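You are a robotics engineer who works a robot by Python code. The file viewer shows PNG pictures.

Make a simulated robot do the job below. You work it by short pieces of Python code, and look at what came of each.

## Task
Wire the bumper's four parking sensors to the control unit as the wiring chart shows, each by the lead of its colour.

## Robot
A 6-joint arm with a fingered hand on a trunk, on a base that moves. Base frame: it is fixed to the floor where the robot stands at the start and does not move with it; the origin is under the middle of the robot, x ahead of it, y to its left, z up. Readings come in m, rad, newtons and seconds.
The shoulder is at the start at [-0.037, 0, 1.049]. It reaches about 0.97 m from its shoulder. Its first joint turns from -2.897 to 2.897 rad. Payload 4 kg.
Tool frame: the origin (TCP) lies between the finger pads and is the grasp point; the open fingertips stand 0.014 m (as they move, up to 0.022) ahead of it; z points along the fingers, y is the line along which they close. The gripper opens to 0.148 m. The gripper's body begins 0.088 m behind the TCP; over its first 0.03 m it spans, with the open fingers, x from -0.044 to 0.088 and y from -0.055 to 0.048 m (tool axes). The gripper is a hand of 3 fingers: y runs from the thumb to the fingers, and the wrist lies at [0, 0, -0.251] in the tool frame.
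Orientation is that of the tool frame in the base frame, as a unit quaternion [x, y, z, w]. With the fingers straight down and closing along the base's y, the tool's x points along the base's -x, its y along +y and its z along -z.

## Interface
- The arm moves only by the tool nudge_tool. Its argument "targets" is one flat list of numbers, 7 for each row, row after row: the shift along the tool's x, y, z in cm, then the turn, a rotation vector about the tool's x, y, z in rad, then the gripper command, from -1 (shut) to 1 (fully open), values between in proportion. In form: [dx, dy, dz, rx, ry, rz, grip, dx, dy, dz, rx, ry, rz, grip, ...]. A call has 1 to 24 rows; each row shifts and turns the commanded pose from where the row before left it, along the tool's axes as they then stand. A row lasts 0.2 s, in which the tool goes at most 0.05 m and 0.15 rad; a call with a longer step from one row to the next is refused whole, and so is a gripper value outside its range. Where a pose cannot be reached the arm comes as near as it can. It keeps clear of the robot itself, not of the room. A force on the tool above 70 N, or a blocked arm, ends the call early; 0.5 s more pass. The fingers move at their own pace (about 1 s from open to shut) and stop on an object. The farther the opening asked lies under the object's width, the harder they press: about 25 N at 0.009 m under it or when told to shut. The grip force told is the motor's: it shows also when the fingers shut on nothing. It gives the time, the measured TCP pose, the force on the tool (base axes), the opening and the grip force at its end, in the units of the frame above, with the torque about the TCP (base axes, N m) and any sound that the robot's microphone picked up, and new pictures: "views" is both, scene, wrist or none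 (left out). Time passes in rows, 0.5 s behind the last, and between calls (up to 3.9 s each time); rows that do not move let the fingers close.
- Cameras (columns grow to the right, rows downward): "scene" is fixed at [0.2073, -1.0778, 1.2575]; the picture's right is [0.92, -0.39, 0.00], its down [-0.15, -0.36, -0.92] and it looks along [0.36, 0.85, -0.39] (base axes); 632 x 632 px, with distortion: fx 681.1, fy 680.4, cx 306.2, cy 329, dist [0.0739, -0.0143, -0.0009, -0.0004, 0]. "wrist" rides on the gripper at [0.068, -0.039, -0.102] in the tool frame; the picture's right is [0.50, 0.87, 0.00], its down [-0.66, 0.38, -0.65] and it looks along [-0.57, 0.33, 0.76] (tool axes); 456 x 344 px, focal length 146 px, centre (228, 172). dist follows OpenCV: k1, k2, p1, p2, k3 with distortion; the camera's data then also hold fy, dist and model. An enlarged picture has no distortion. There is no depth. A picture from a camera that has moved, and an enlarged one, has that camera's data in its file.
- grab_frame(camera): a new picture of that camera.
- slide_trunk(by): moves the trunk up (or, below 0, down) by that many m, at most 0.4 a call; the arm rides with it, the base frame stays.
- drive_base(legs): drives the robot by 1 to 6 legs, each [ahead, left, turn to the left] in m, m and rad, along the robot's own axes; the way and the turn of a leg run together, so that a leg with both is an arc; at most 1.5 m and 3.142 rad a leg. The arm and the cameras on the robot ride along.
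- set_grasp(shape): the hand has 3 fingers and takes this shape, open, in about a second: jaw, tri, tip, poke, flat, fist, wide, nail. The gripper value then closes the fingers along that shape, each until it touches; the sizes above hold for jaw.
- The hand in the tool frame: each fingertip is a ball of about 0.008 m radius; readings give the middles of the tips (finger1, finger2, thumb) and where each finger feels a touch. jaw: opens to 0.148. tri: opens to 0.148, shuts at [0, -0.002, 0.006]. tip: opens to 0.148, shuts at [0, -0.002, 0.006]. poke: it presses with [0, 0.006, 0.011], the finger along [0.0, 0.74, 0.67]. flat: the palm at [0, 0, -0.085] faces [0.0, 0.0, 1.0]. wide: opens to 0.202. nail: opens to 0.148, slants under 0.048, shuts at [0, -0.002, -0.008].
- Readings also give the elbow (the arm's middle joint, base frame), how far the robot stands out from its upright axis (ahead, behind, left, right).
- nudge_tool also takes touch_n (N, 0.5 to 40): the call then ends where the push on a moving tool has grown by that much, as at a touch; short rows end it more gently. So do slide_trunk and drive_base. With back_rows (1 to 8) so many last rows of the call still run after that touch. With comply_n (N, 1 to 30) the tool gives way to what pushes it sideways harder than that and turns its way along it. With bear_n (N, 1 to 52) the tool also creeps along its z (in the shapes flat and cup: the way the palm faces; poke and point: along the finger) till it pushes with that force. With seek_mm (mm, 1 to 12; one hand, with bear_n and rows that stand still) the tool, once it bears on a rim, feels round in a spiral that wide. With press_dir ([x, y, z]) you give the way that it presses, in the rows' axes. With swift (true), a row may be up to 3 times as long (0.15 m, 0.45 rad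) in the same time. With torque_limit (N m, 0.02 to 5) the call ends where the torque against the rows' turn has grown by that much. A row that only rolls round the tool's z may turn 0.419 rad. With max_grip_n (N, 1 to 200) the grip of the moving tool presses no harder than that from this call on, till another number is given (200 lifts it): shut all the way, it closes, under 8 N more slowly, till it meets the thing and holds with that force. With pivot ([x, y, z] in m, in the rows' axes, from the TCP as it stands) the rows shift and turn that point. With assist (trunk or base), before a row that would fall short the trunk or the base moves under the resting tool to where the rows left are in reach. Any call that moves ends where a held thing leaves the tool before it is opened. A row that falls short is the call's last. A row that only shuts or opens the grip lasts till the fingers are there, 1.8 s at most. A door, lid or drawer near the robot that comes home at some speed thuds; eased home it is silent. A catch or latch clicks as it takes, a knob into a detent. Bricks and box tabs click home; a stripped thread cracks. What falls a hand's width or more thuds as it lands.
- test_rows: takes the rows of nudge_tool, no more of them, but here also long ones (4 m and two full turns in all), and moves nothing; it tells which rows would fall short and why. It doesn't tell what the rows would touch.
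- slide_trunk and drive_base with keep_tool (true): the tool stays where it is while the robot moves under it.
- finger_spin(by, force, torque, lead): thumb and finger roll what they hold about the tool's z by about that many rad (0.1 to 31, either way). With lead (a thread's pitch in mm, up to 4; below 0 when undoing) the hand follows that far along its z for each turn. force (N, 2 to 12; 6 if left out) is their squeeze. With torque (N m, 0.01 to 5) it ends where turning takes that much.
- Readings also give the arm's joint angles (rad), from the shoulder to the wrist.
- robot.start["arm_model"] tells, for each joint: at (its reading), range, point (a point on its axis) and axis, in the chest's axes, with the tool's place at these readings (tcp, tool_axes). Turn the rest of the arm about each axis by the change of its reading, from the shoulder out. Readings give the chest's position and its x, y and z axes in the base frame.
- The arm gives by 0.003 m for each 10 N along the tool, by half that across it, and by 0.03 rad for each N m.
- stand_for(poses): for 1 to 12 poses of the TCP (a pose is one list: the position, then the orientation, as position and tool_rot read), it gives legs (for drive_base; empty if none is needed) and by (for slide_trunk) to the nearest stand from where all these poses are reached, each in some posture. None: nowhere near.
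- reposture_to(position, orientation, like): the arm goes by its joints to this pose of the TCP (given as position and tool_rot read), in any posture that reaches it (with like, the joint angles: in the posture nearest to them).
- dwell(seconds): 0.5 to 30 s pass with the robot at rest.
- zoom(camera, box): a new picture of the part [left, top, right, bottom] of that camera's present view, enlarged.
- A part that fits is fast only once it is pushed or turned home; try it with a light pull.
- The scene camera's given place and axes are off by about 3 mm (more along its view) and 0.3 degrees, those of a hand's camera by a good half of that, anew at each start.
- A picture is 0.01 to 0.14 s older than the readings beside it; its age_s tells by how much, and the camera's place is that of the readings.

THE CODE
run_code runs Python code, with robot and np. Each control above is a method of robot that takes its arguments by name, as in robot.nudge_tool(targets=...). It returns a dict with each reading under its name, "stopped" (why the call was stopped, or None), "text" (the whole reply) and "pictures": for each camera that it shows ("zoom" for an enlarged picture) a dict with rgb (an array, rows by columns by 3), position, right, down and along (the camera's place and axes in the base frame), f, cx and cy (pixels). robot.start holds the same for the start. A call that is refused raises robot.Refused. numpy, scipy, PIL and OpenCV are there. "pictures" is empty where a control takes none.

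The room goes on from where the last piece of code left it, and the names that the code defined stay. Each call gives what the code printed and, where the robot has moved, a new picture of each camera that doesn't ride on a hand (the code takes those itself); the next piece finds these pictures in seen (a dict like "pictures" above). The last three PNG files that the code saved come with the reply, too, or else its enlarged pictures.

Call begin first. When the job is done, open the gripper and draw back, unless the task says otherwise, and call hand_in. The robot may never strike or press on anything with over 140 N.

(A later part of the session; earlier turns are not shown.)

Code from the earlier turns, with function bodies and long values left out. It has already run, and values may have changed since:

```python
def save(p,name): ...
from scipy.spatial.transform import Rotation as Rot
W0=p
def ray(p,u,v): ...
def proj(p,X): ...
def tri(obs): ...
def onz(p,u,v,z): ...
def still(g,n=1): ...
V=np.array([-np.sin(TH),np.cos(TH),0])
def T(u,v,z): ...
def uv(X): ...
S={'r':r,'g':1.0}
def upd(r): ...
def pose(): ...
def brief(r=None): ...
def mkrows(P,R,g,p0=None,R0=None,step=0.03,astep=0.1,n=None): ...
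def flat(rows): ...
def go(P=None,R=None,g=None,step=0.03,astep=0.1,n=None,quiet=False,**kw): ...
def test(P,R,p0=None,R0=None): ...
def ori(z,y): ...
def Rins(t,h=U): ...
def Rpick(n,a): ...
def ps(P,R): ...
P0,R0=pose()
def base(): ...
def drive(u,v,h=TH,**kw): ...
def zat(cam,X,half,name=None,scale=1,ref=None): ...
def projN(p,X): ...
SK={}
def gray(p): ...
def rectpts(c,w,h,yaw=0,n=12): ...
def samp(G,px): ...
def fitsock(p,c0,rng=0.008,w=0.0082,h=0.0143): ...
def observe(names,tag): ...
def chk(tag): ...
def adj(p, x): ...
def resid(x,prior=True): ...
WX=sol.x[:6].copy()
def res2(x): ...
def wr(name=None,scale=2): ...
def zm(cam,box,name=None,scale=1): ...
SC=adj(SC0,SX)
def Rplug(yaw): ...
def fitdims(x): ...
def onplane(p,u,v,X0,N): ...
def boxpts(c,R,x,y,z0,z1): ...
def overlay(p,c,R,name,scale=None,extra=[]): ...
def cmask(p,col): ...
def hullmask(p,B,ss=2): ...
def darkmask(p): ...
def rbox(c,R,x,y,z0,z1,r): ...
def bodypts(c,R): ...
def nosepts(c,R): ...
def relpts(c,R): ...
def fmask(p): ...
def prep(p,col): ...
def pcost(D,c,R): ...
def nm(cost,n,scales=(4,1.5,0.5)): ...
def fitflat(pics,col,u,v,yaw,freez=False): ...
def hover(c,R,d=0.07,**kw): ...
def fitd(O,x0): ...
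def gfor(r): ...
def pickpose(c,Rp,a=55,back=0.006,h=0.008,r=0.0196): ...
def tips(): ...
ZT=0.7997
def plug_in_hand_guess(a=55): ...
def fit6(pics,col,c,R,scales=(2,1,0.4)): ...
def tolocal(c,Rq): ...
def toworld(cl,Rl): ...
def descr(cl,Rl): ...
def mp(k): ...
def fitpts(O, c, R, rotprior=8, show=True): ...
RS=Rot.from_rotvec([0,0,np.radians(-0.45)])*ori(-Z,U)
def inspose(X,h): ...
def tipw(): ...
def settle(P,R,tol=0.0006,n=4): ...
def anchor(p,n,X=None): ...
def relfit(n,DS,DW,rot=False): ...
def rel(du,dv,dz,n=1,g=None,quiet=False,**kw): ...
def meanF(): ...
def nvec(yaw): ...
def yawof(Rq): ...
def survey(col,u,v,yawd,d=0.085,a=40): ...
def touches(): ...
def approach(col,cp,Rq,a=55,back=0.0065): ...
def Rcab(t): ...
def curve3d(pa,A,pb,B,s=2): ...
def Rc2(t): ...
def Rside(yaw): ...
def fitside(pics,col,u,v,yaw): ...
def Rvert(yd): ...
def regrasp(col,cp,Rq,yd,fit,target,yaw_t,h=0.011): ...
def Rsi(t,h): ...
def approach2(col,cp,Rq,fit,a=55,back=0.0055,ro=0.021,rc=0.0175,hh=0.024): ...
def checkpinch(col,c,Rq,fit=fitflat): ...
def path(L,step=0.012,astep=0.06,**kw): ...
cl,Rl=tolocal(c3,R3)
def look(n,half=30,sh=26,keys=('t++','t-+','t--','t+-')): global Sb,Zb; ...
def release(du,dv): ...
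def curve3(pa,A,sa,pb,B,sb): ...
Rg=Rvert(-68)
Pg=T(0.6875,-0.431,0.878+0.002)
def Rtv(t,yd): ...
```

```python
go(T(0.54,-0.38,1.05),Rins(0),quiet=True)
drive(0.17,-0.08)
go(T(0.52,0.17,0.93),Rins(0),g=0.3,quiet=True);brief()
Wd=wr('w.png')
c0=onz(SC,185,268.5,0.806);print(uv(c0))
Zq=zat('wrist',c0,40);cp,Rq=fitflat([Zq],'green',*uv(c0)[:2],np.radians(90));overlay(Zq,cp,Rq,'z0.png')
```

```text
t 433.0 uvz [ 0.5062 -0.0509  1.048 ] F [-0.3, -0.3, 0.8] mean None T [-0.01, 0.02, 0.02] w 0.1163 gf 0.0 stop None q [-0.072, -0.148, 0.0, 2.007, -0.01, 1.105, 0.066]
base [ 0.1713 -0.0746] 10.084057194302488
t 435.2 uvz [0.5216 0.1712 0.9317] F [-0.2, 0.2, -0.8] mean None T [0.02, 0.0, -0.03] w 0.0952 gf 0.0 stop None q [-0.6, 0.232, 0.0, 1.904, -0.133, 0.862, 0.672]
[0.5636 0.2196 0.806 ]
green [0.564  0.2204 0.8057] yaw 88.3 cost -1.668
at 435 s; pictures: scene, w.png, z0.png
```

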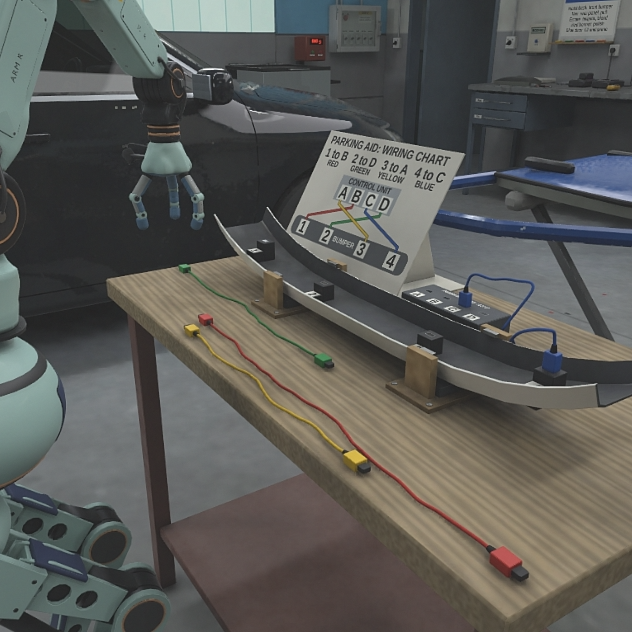

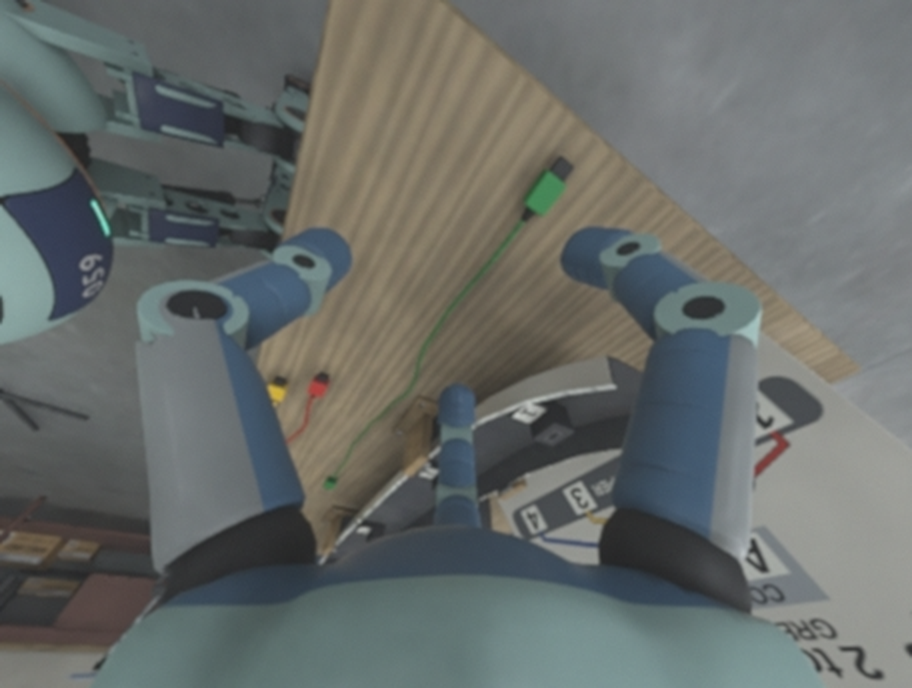

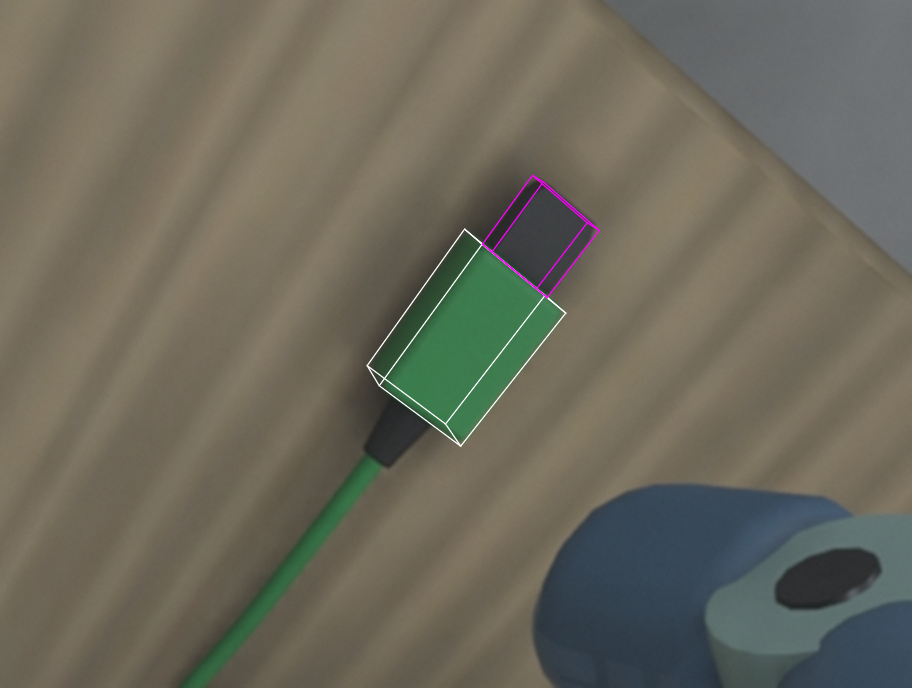

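```python
X,e=tri([(Wd,614/2,387/2),(SC,214.5,214)]);print(uv(X),e)
X,e=tri([(Wd,608/2,357/2),(SC,219,222)]);print(uv(X),e)
Zt=zm('wrist',[220,150,340,240],'z0.png',2);zm('scene',[190,190,300,300],'z1.png')
```

```text
[0.6185 0.1746 0.927 ] [0.001 0.001]
[0.6264 0.1772 0.9057] [0.0027 0.0027]
at 435 s; pictures: z0.png, z1.png
```

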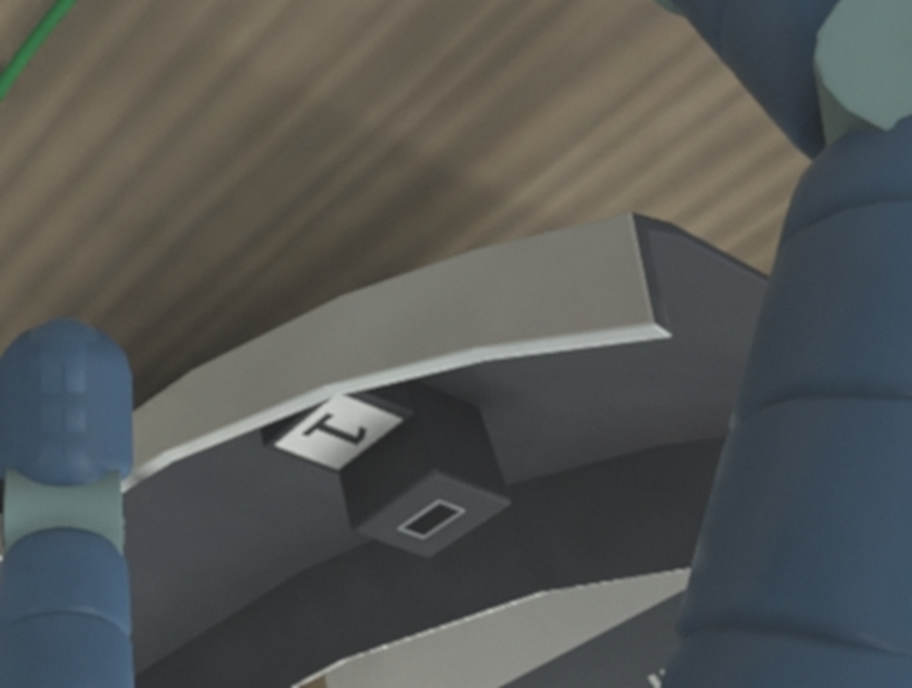

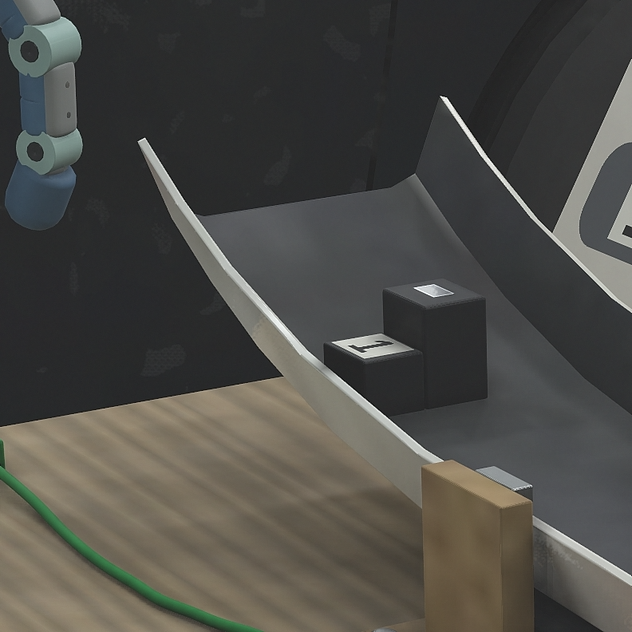

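```python
cp,Rq=regrasp('green',cp,Rq,np.degrees(yawof(Rq))-90,fitflat,(0.497,0.205),92,h=0.0095)
zat('scene',cp,70,'z0.png')
```

```text
green [0.5645 0.2212 0.8057] yaw 88.9 cost -1.445
t 441.2 uvz [0.5644 0.2208 0.8154] F [-0.1, 0.1, -0.3] mean [0.04, 0.21, 0.25] T [0.0, -0.01, -0.01] w 0.025 gf 6.6 stop None q [-0.614, 0.557, 0.0, 1.745, -0.162, 0.691, 0.752]
   > touch: [[0.0119, 0.0037, 0.0051], [-0.0115, 0.0048, 0.0048], [-0.0003, -0.013, 0.0045]]
   moved mm [-0.2603  0.2495  0.1   ]
[[0.0158, 0.0089, 0.0054], [-0.0163, 0.0089, 0.0048], [0.0002, -0.0193, 0.0044]]
green [0.5606 0.2205 0.8057] yaw 90.0 cost -1.426
green [0.4972 0.2085 0.8057] yaw 100.9 cost -1.488
at 450 s; pictures: scene, z2.png, z1.png, z0.png
```

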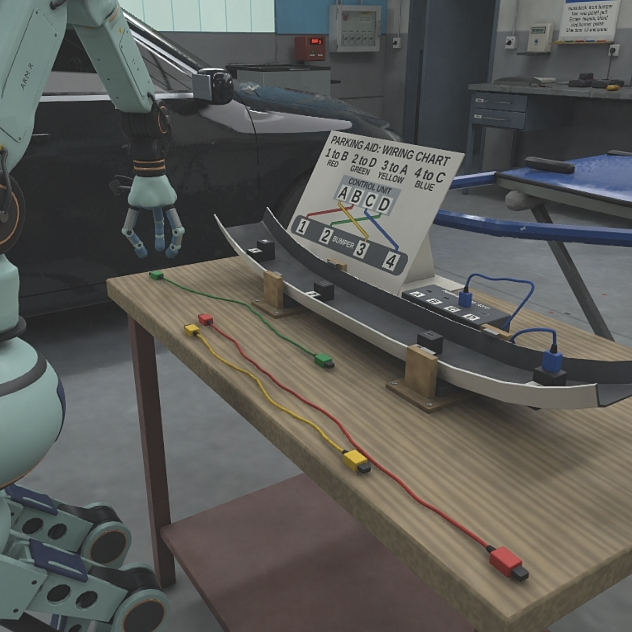

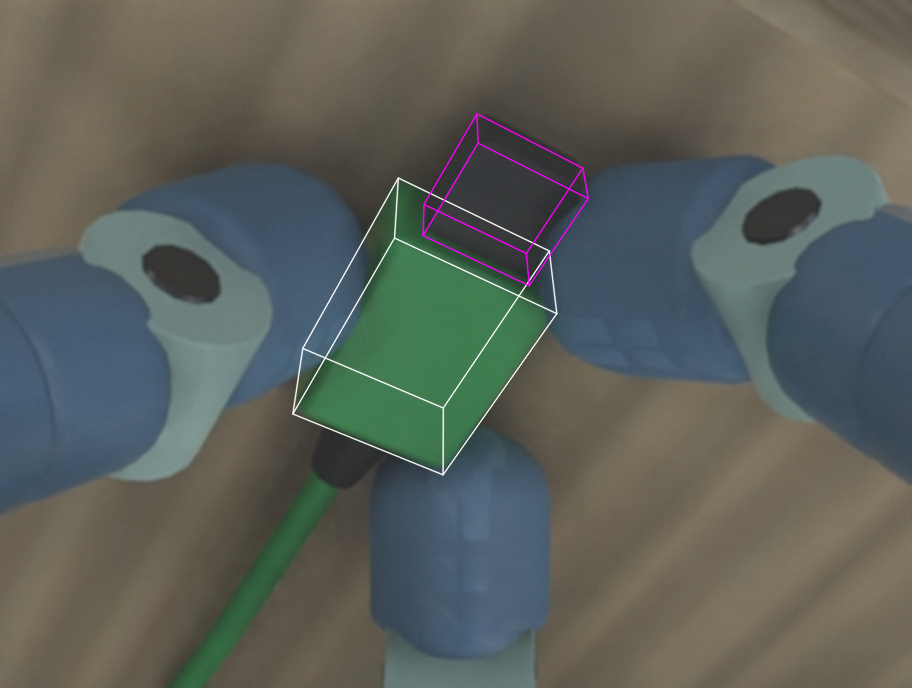

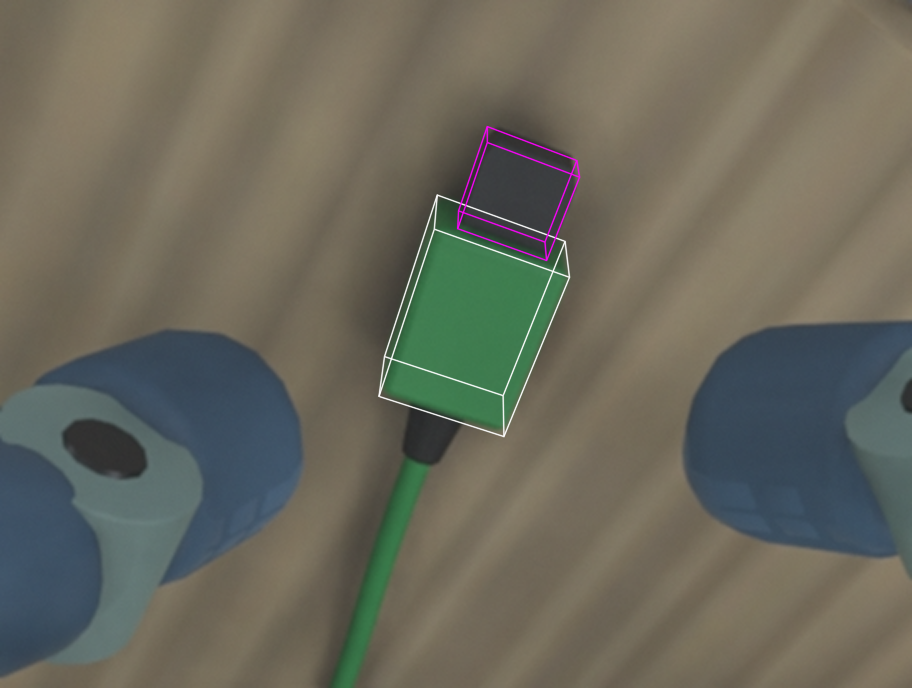

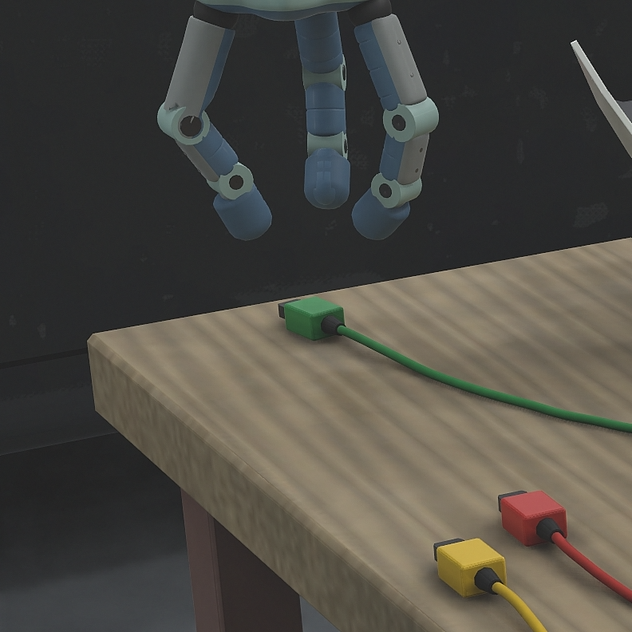

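```python
go(T(0.49,0.17,0.93),Rpick(V,20),quiet=True)
cp2,Rq2=approach2('green',cp,Rq,fitflat,ro=0.0225,rc=0.021,hh=0.018,back=0.005)
```

```text
green [0.4976 0.21   0.8057] yaw 100.7 cost -1.072
t 462.1 uvz [0.4978 0.2036 0.8205] F [0.4, 0.2, 3.1] mean None T [-0.03, -0.02, 0.0] w 0.0306 gf 0.1 stop stopped in row 12: the force on the tool changed by as much as was asked; the commanded pose now lies on the row's line, as far along as the tool got q [-0.185, 0.593, 0.0, 2.121, 1.377, 0.953, 0.305]
   > touch: [[0.0229, 0.0185, 0.0108], [-0.0231, 0.018, 0.0117], -]
   > stopped in row 12: the force on the tool changed by as much as was asked; the commanded pose now lies on the row's line, as far along as the tool got
   err mm [ 0.0132 -2.1501  5.7574] deg 0.25
[array([0.5181, 0.2065, 0.8083]), array([0.4789, 0.199 , 0.8069]), array([0.4944, 0.222 , 0.8367])]
green [0.4947 0.2098 0.8057] yaw 101.2 cost -1.275
pinch mid in plug frame mm (x, down, nose) [ 2.3679 -1.9382 -7.6333]
at 462 s; pictures: scene, z0.png
```

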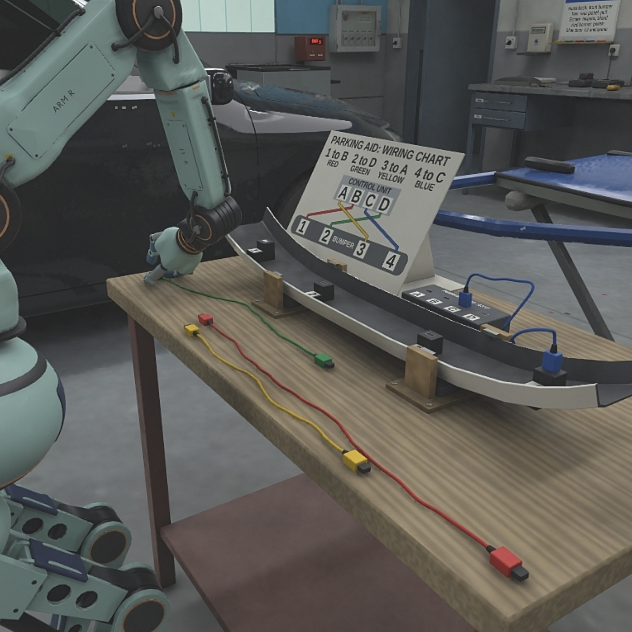

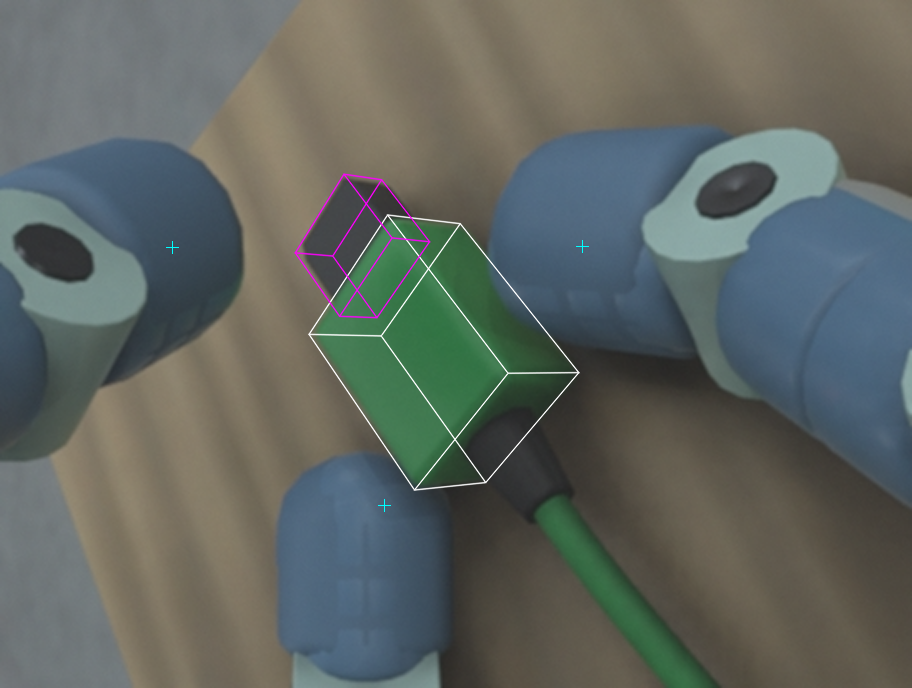

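```python
def camR(p): return Rot.from_matrix(np.c_[p['right'],p['down'],p['along']])
upd(robot.dwell(seconds=0.5));p=wr();P,R=pose();print(R.inv().apply(p['position']-P),(R.inv()*camR(p)).as_rotvec())
p0=adj(W0,WX);print(R0.inv().apply(p0['position']-P0),(R0.inv()*camR(p0)).as_rotvec())
MP=(R.inv().apply(p['position']-P)+R0.inv().apply(p0['position']-P0))/2;MR=Rot.from_quat([(R.inv()*camR(p)).as_quat(),(R0.inv()*camR(p0)).as_quat()]).mean()
def picpose(p):
    R=camR(p)*MR.inv();return np.array(p['position'])-R.apply(MP),R
def checkpinch(col,c,Rq,fit=fitflat,ztouch=True):
    Zq=zat('wrist',c,40);P,R=picpose(Zq);tp=[P+R.apply(t) for t in S['r']['fingertips']];mid=(tp[0]+tp[1])/2
    if ztouch:
        dz=ZT+0.0082-mid[2];Zq=dict(Zq);Zq['position']=Zq['position']+[0,0,dz];tp=[t+[0,0,dz] for t in tp];mid=mid+[0,0,dz];print('dz',round(dz*1000,1))
    c2,R3=fit([Zq],col,*uv(c)[:2],yawof(Rq))
    overlay(Zq,c2,R3,'z0.png',extra=tp)
    l=Rplug(yawof(R3)).inv().apply(mid-c2);S['l']=l;print('pinch mid in plug frame mm (x, down, nose)',l*1000,'yaw err',np.degrees(yawof(R3)-yawof(R)).round(1));return c2,R3
cp3,Rq3=checkpinch('green',cp2,Rq2)
def fixpinch(Rq,back,r=0.0195,F=7):
    l=S['l'];d=uv(Rplug(yawof(Rq)).apply([-l[0],0,-back-l[2]]))*1000
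    rel(d[0],d[1],3,2,quiet=True);rel(0,0,0,2,g=gfor(r),quiet=True)
    rel(0,0,-9,12,touch_n=F);print(S['r']['fingertips'])
fixpinch(Rq3,0.006)
cp3,Rq3=checkpinch('green',cp2,Rq2)
```

```text
[ 0.0648 -0.039  -0.1005] [-0.646  -0.3737  0.9977]
[ 0.0673 -0.0373 -0.1003] [-0.6456 -0.3777  0.9969]
dz -0.6
green [0.4951 0.2094 0.8057] yaw 101.3 cost -1.201
pinch mid in plug frame mm (x, down, nose) [ 0.8494 -2.2    -6.7216] yaw err 0.7
t 467.6 uvz [0.4976 0.2043 0.8187] F [-0.6, 1.1, 5.1] mean None T [0.08, 0.02, -0.01] w 0.0225 gf 0.0 stop stopped in row 11: the force on the tool changed by as much as was asked; the commanded pose now lies on the row's line, as far along as the tool got q [-0.187, 0.597, 0.0, 2.122, 1.382, 0.953, 0.298]
   > touch: [[0.019, 0.0148, 0.0107], [-0.0189, 0.0154, 0.0111], -]
   > stopped in row 11: the force on the tool changed by as much as was asked; the commanded pose now lies on the row's line, as far along as the tool got
   moved mm [ 0.8374 -1.5712 -5.1   ]
[[0.017, 0.0091, 0.0056], [-0.0166, 0.0094, 0.006], [-0.0004, -0.0192, 0.0065]]
dz 0.0
green [0.4942 0.2128 0.8057] yaw 104.7 cost -1.144
pinch mid in plug frame mm (x, down, nose) [ 0.5687 -2.2    -7.2198] yaw err 4.1
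at 468 s; pictures: scene, z0.png
```

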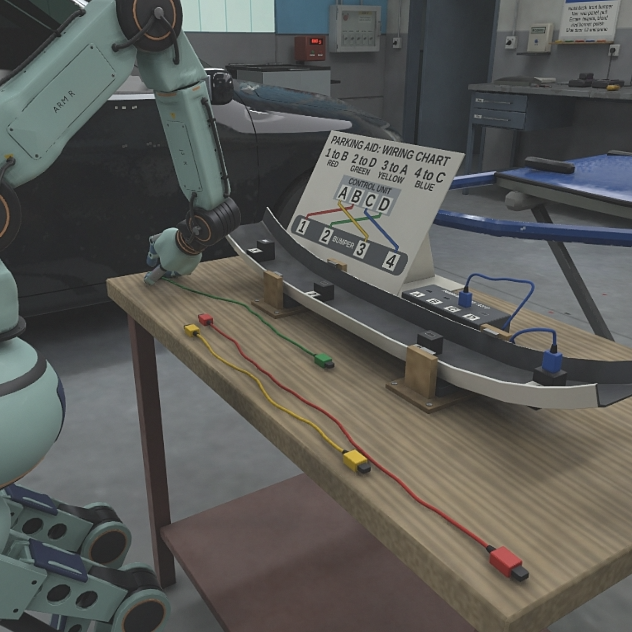

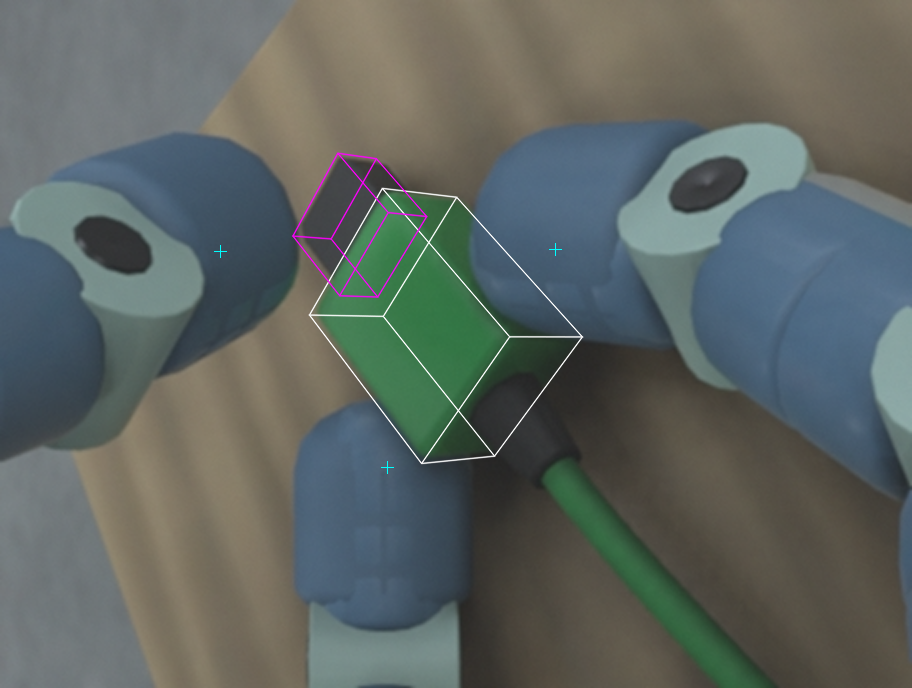

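```python
rel(0,0,2,1,g=gfor(0.023),quiet=True)
S['l'][2]-=0.001
fixpinch(Rq3,0.0048,r=0.0205)
cp3,Rq3=checkpinch('green',cp2,Rq2)
rel(0,0,0,8,g=-1,max_grip_n=12);print(S['r']['fingertips'])
TB=[172,120,284,204]
zm('wrist',TB,'z1.png',2)
rel(0,0,20,5);print(S['r']['fingertips'])
for i in range(2):
    upd(robot.dwell(seconds=4));print(S['r']['fingertips'],touches(),S['r']['width'])
zm('wrist',TB,'z2.png',2)
```

```text
t 472.8 uvz [0.4954 0.2075 0.8202] F [-0.6, 1.2, 6.1] mean None T [0.0, 0.03, -0.02] w 0.0254 gf 0.2 stop stopped in row 11: the force on the tool changed by as much as was asked; the commanded pose now lies on the row's line, as far along as the tool got q [-0.197, 0.595, 0.0, 2.122, 1.386, 0.946, 0.309]
   > touch: [[0.0212, 0.0159, 0.0105], [-0.0198, 0.0167, 0.0107], -]
   > stopped in row 11: the force on the tool changed by as much as was asked; the commanded pose now lies on the row's line, as far along as the tool got
   moved mm [ 1.586  -0.7904 -3.2   ]
[[0.0179, 0.0096, 0.005], [-0.0178, 0.0091, 0.0059], [-0.0006, -0.0215, 0.0065]]
dz -0.9
green [0.4932 0.2114 0.8057] yaw 104.8 cost -1.159
pinch mid in plug frame mm (x, down, nose) [ 0.573  -2.2    -4.4102] yaw err 3.9
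t 475.5 uvz [0.4947 0.2073 0.8176] F [-0.1, 0.8, 1.2] mean [-0.01, 0.32, 1.51] T [0.04, -0.01, 0.0] w 0.0096 gf 12.3 stop None q [-0.197, 0.597, 0.0, 2.122, 1.386, 0.944, 0.307]
   > touch: [[0.0089, 0.0061, 0.0057], [-0.0089, 0.0056, 0.0049], [0.0001, 0.0003, 0.0078]]
   moved mm [-0.6608 -0.2886 -2.6   ]
[[0.0143, 0.0065, 0.0047], [-0.0142, 0.0054, 0.0056], [-0.0002, -0.0043, 0.004]]
t 476.8 uvz [0.4951 0.2077 0.8381] F [0.4, 0.0, -0.1] mean None T [-0.01, -0.04, -0.03] w 0.0094 gf 11.8 stop None q [-0.199, 0.541, 0.0, 2.135, 1.358, 0.951, 0.36]
   > touch: [[0.009, 0.0069, 0.0048], [-0.0084, 0.0059, 0.005], [-0.0004, 0.0009, 0.0069]]
   moved mm [ 0.383   0.4396 20.5   ]
[[0.0143, 0.0071, 0.0048], [-0.0142, 0.0054, 0.0056], [-0.0002, -0.0043, 0.004]]
[[0.0141, 0.0056, 0.0053], [-0.0148, 0.0067, 0.0047], [-0.0002, -0.0043, 0.004]] touch: [[0.0089, 0.0068, 0.0054], [-0.0096, 0.0062, 0.0049], [0.0001, 0.0009, 0.0071]] 0.0102
[[0.0141, 0.0074, 0.005], [-0.0148, 0.0067, 0.0047], [-0.0002, -0.0043, 0.004]] touch: [[0.0089, 0.0067, 0.0042], [-0.0087, 0.0067, 0.0046], [-0.0003, 0.0011, 0.0061]] 0.0092
at 485 s; pictures: scene, z0.png, z1.png, z2.png
```

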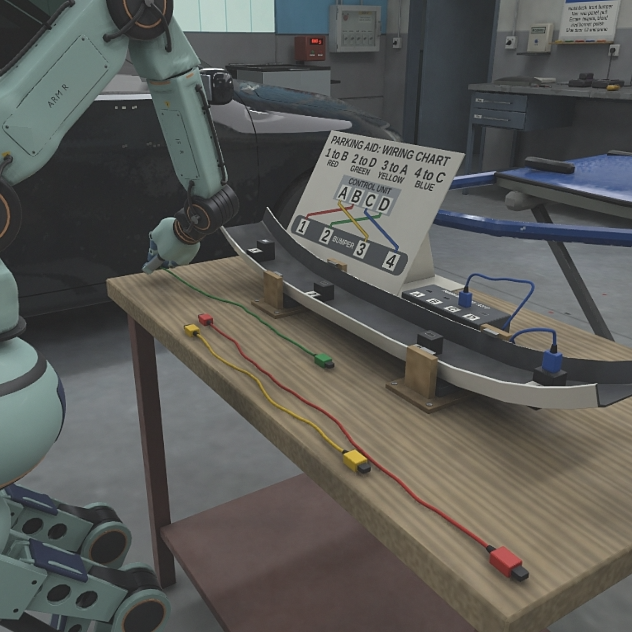

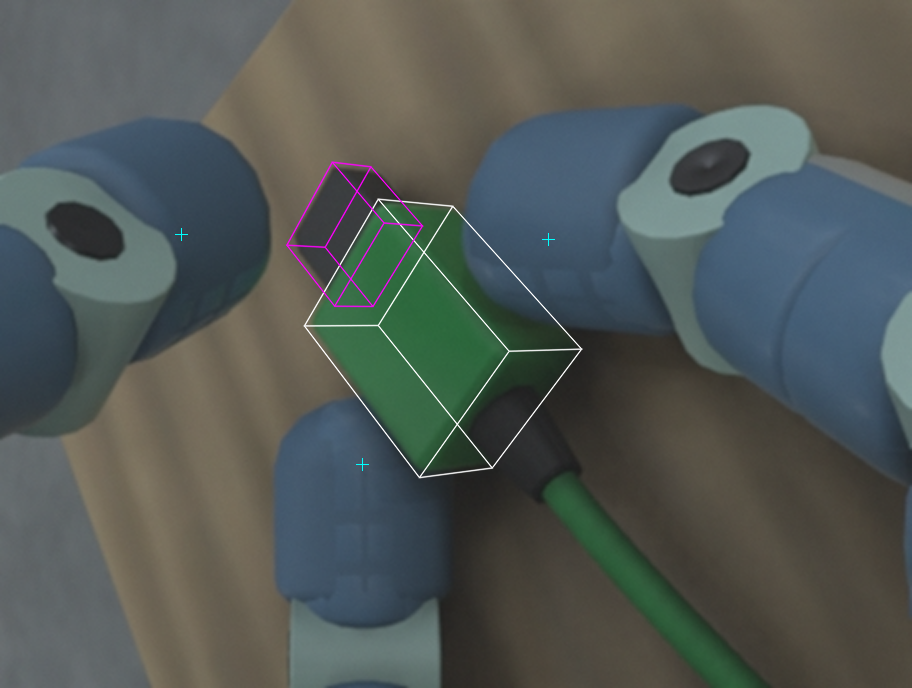

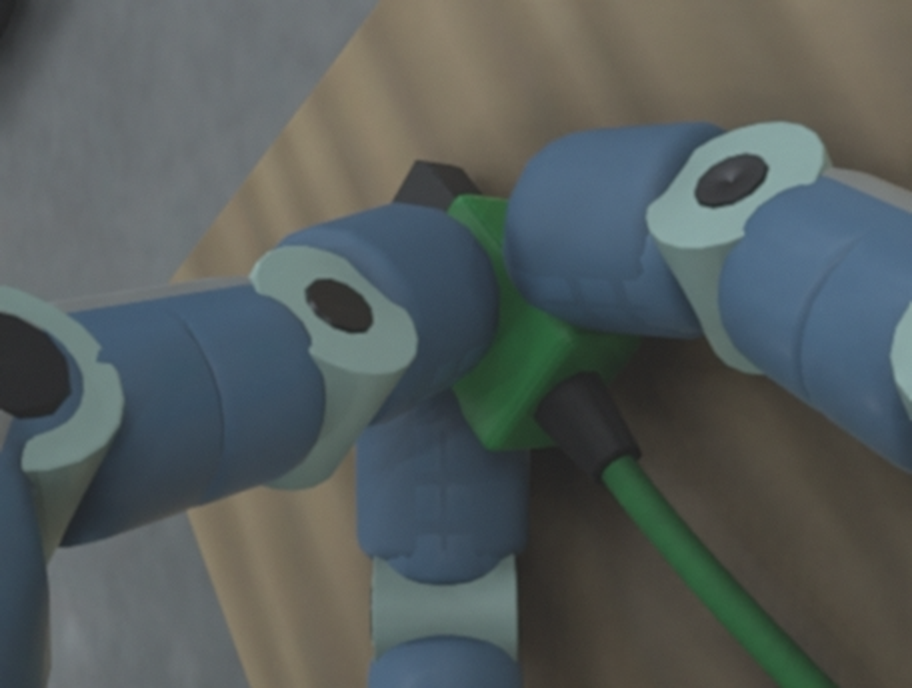

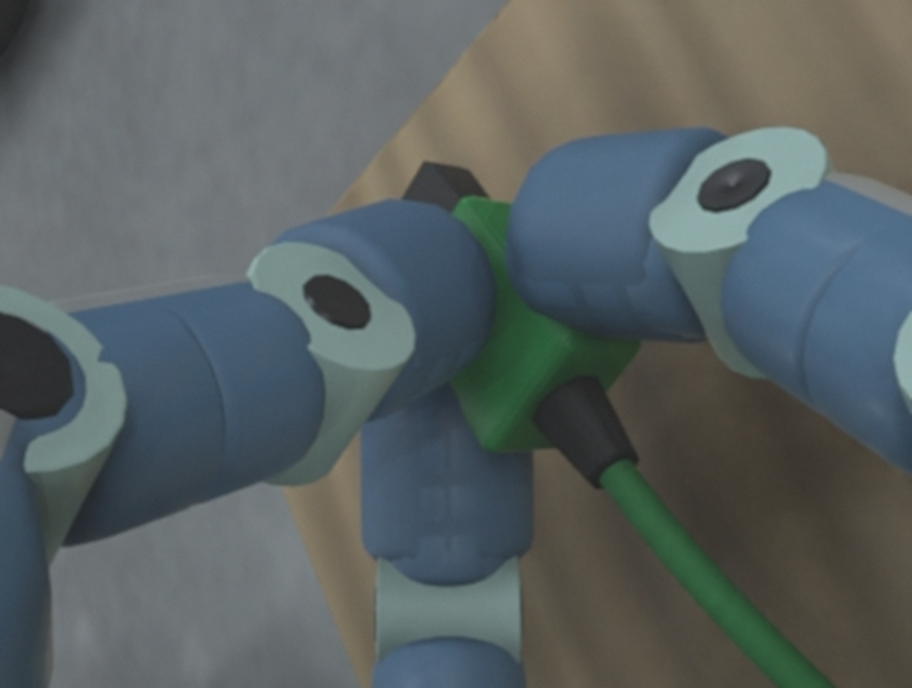

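```python
MP=np.array([0.066,-0.038,-0.1005])
ok=path([(T(0.49,0.15,0.94),Rpick(V,40)),(T(0.56,-0.02,0.98),Rot.from_rotvec([0,0,-0.8])*Rins(10)),(SK['2']+T(-0.012,0,0.085),Rins(30))])
wr('w.png');Zb=zm('wrist',TB,'z0.png',2);Sb=zat('scene',pose()[0]-[0,0,0.01],24,'z1.png')
```

```text
t 495.3 uvz [ 0.6685 -0.1352  0.9397] F [-0.9, 0.1, 0.5] mean None T [-0.03, 0.07, 0.02] w 0.0097 gf 12.0 stop None q [0.155, 0.152, 0.0, 2.084, 0.454, 0.23, -0.569]
   > touch: [[0.0081, 0.0065, 0.0047], [-0.0095, 0.0058, 0.0053], [0.0003, 0.001, 0.0065]]
[[0.0145, 0.006, 0.0048], [-0.0148, 0.0067, 0.0047], [-0.0002, -0.0043, 0.004]]
at 495 s; pictures: scene, w.png, z0.png, z1.png
```

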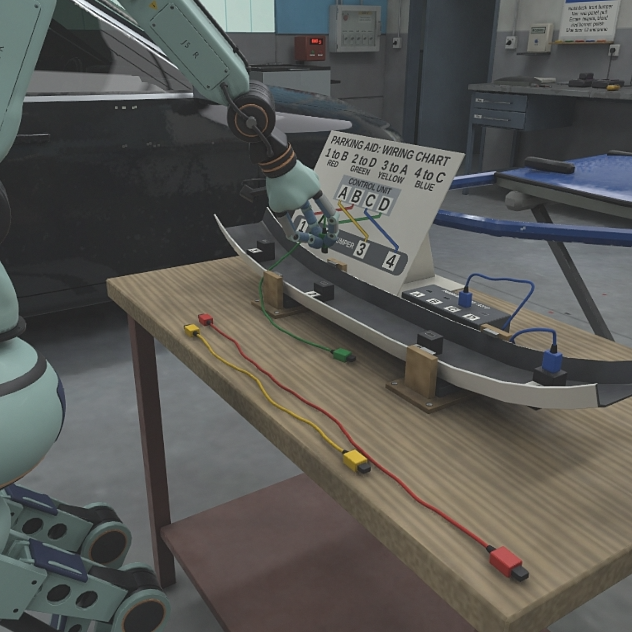

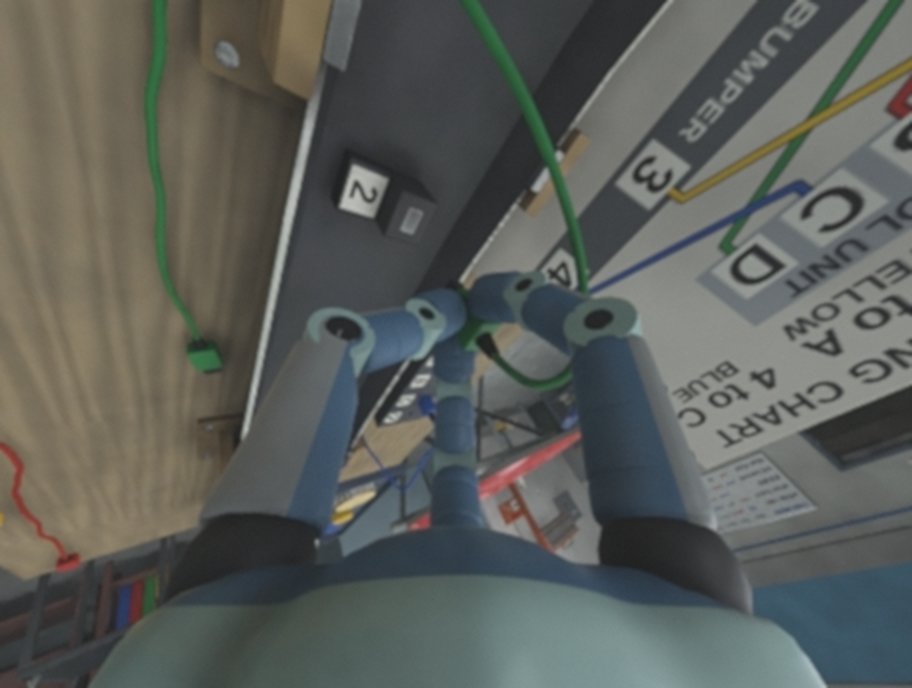

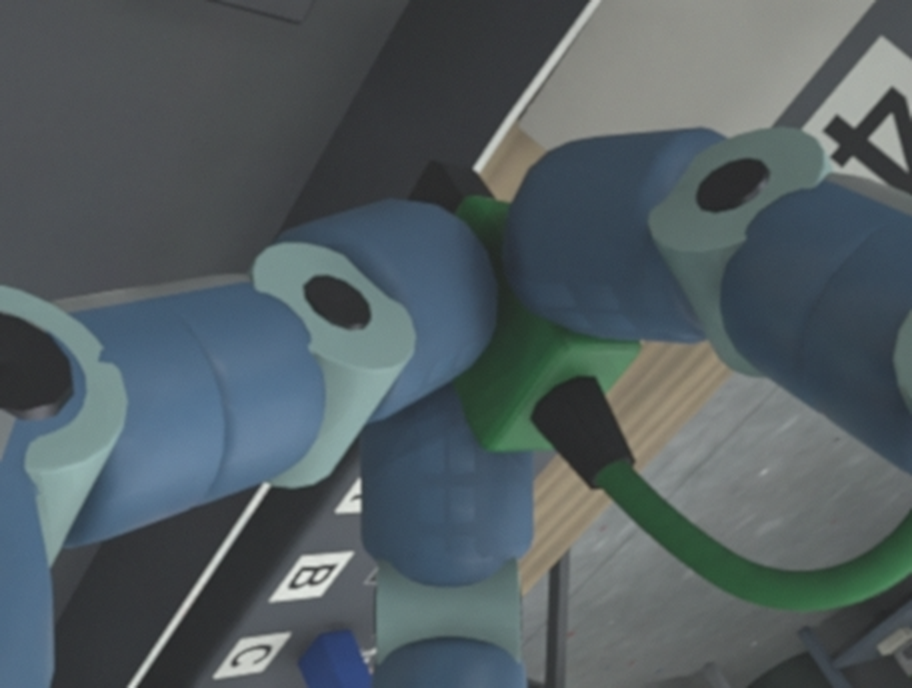

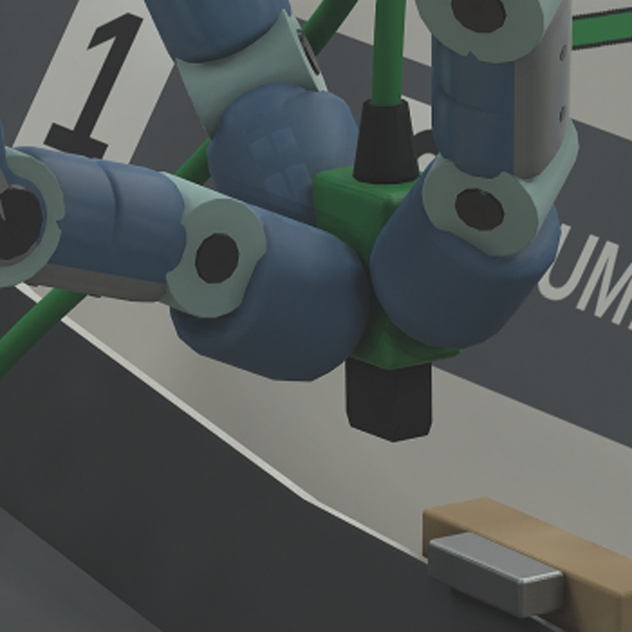

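```python
def inhand(DS,DW,cg=[0,0.006,0.009]):
    global cl,Rl
    P,R=picpose(Zb)
    c3,R3,so=fitpts([(Sb,1,DS,1),(Zb,2,DW,0)],P+R.apply(cg),RS)
    cl,Rl=R.inv().apply(c3-P),R.inv()*R3;descr(cl,Rl)
inhand({'t--':(393,442),'t+-':(350,427),'t-+':(427,434),'f--':(392,368),'f-+':(459,351),'b+-':(314,174),'relend':(388,102),'relbase':(386,178)},
 {'t+-':(432,161),'t++':(470,169),'f+-':(468,197),'b--':(487,449),'b+-':(570,336),'b++':(640,343),'relend':(614,474)})
go(*inspose(SK['2'],0.025),step=0.008,astep=0.04,quiet=True)
go(*inspose(SK['2'],0.008),step=0.004,touch_n=3)
look('2')
```

```text
res mm [ 0.1  0.1 -0.  -0.1  0.2  0.1 -0.   0.1  0.1  0.5  0.  -0.2 -0.4 -0.1 -0.  -0.3 -0.1  0.  -0.3 -0.2  0.3 -0.1  0.1  0.2 -0.   0.4  0.2  0.1 -0.2 -0.5] scene off [-0.3114  1.6497  0.4642]
local c [-0.0015  0.007   0.0095] nose [-0.0238 -0.49    0.8714] angle from z 29.3 x [ 0.9994 -0.0332  0.0086] tip [-0.002  -0.0043  0.0295]
nose world [ 0.0132 -0.0269 -0.9996] x [-0.0233  0.9994 -0.0272]
local c [-0.0005  0.0081  0.0102] nose [-0.0263 -0.4907  0.8709] angle from z 29.4 x [ 0.9993 -0.0346  0.0107] tip [-0.0011 -0.0032  0.0302]
t 498.0 uvz [ 0.6682 -0.1339  0.8908] F [-0.5, -0.2, 0.2] mean None T [0.01, -0.03, -0.01] w 0.0097 gf 11.6 stop None q [0.152, 0.25, 0.0, 2.108, 0.836, 0.147, -0.908]
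   > touch: [[0.0085, 0.0075, 0.0056], [-0.0088, 0.0063, 0.0055], [0.0004, 0.0009, 0.0067]]
   err mm [ 0.2191 -0.1051 -0.4036] deg 0.2
tip-socket mm (by readings) [ 0.1718 -0.1407  7.5854]
wrist socket seen off [ 1.1604 -1.0829  0.    ] 19.6 at px [391. 244.] {'t++': (473, 246), 't-+': (422, 333), 't--': (371, 327), 't+-': (422, 237)}
scene socket seen off [0.6332 1.2667 0.    ] 66.5 at px [315. 387.] {'t++': (316, 329), 't-+': (354, 348), 't--': (322, 355), 't+-': (284, 336)}
at 498 s; pictures: scene, z0.png, z1.png
```

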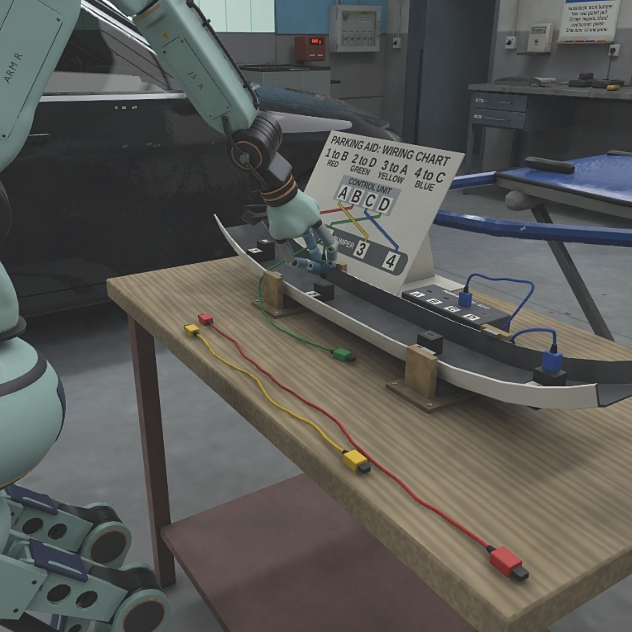

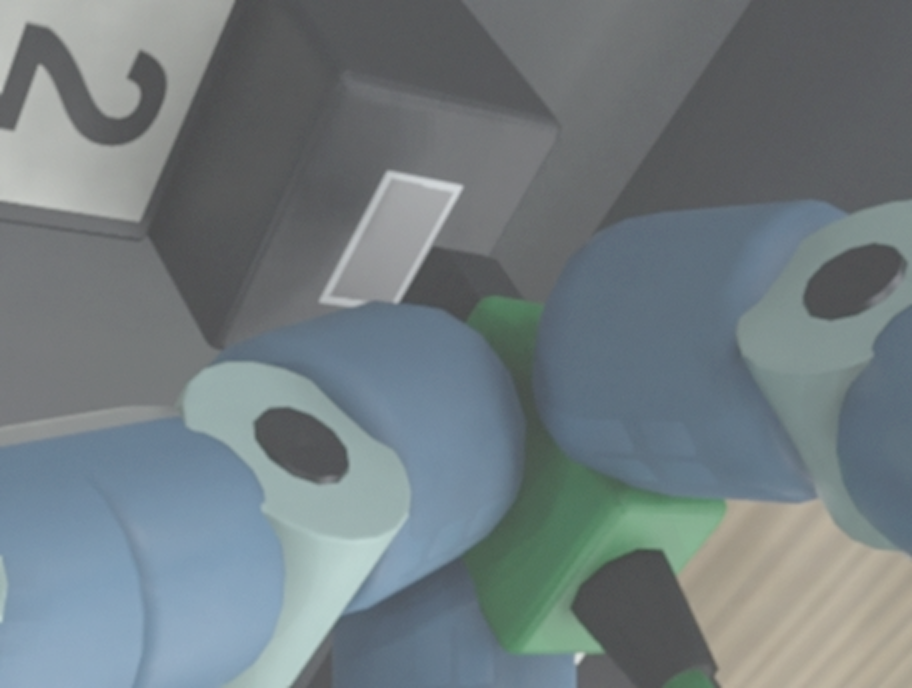

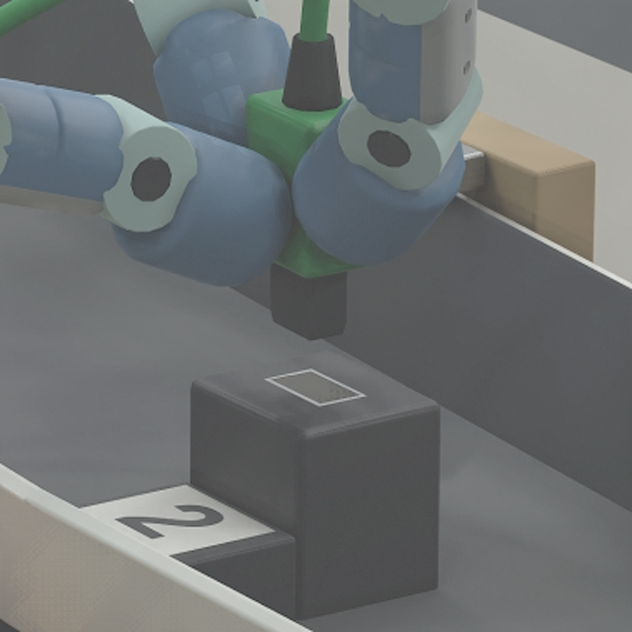

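```python
d,RR=relfit('2',{'t--':(311,340),'t+-':(274,326),'t-+':(342,333),'f--':(310,277)},{'t+-':(434,247),'t++':(488,257),'f+-':(486,296)})
dd=uv(d)*1000
rel(-dd[0],-dd[1],-(dd[2]-4.5),3)
look('2')
```

```text
res [-0.   0.1 -0.1 -0.6  0.2  0.1  0.1 -0.1 -0.1  0.  -0.3 -0.1  0.2 -0.1]
tip rel socket mm [-0.6521  1.13    9.1199] nose [-0.0008  0.0014 -1.    ] x [0.011  0.9999 0.0014]
t 498.9 uvz [ 0.6676 -0.1349  0.8857] F [-0.3, 0.5, 0.0] mean None T [0.02, 0.02, 0.02] w 0.0097 gf 12.0 stop None q [0.155, 0.26, 0.0, 2.108, 0.906, 0.14, -0.979]
   > touch: [[0.0087, 0.0071, 0.0056], [-0.0087, 0.0059, 0.0053], [-0.0003, 0.0015, 0.0071]]
   moved mm [-0.5692 -0.9144 -5.1   ]
tip-socket mm (by readings) [-0.355  -1.0175  2.5027]
wrist socket seen off [-1.3925 -0.3831  0.    ] 2.8 at px [385. 249.] {'t++': (454, 233), 't-+': (402, 320), 't--': (352, 313), 't+-': (403, 224)}
scene socket seen off [0.6454 1.286  0.    ] 52.7 at px [315. 375.] {'t++': (316, 352), 't-+': (354, 371), 't--': (322, 378), 't+-': (284, 359)}
at 499 s; pictures: scene, z0.png, z1.png
```

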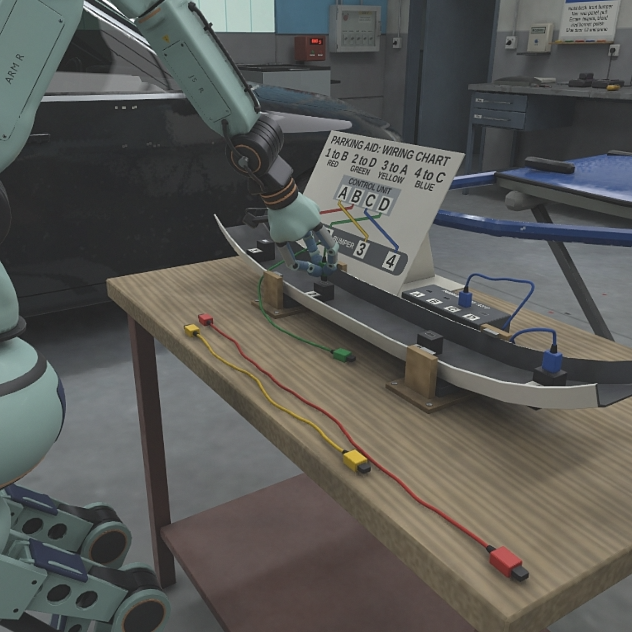

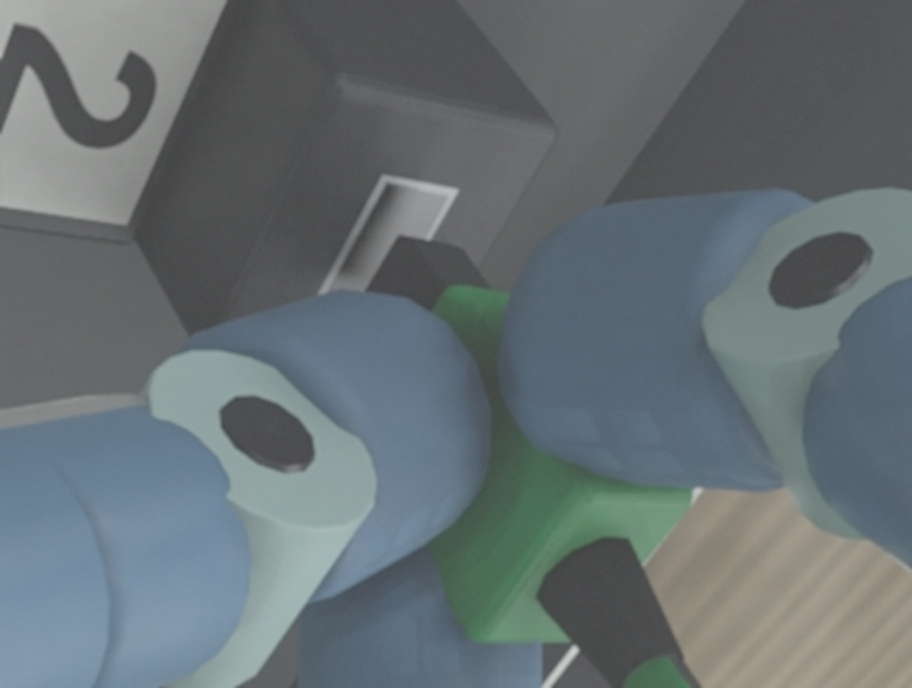

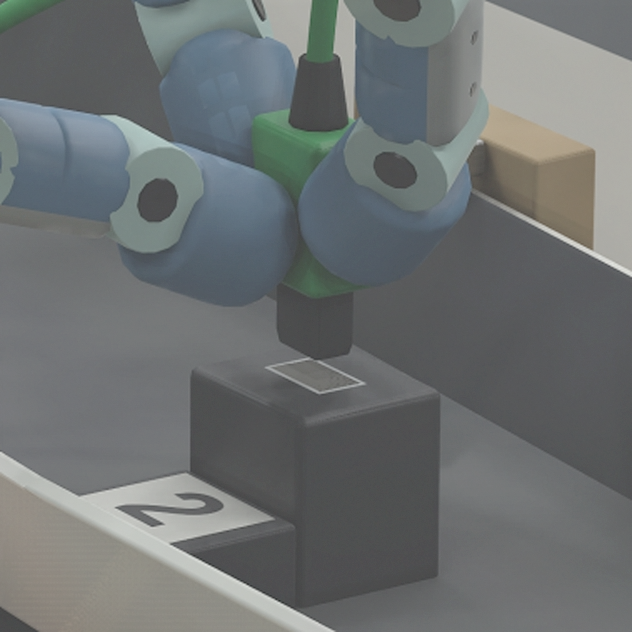

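```python
def enter(n,DS,DW):
    d,RR=relfit(n,DS,DW);dd=uv(d)*1000
    rel(-dd[0],-dd[1],-1.5,2,quiet=True)
    rel(0,0,-dd[2]-5.5,12,touch_n=4)
    look(n)
enter('2',{'t--':(317,360),'t+-':(280,345),'t-+':(348,353),'f--':(316,297)},{'t+-':(400,237),'t++':(454,246),'f+-':(452,286)})
```

```text
res [-0.   0.  -0.1 -0.5  0.2  0.1  0.1 -0.  -0.1 -0.1 -0.3 -0.1  0.1 -0.1]
tip rel socket mm [-0.6589 -0.5689  4.6627] nose [ 0.0007  0.0026 -1.    ] x [0.0107 0.9999 0.0026]
t 502.0 uvz [ 0.6698 -0.1342  0.8797] F [-0.8, -1.0, 0.3] mean None T [-0.03, 0.0, 0.03] w 0.0101 gf 12.3 stop stopped in row 10: the force on the tool changed by as much as was asked; the commanded pose now lies on the row's line, as far along as the tool got q [0.15, 0.276, 0.0, 2.117, 1.077, 0.117, -1.148]
   > touch: [[0.0087, 0.0074, 0.0034], [-0.0092, 0.0069, 0.0053], [-0.0007, 0.0011, 0.0068]]
   > stopped in row 10: the force on the tool changed by as much as was asked; the commanded pose now lies on the row's line, as far along as the tool got
   moved mm [-0.2495 -0.2603 -5.3   ]
tip-socket mm (by readings) [ 2.0398 -0.5105 -3.428 ]
wrist socket seen off [ 1.5596 -1.5094  0.    ] -0.2 at px [408. 287.] {'t++': (452, 214), 't-+': (401, 300), 't--': (351, 294), 't+-': (401, 205)}
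scene socket seen off [0.5982 1.3097 0.    ] 5.7 at px [303. 351.] {'t++': (315, 361), 't-+': (352, 380), 't--': (320, 387), 't+-': (282, 368)}
at 502 s; pictures: scene, z0.png, z1.png
```

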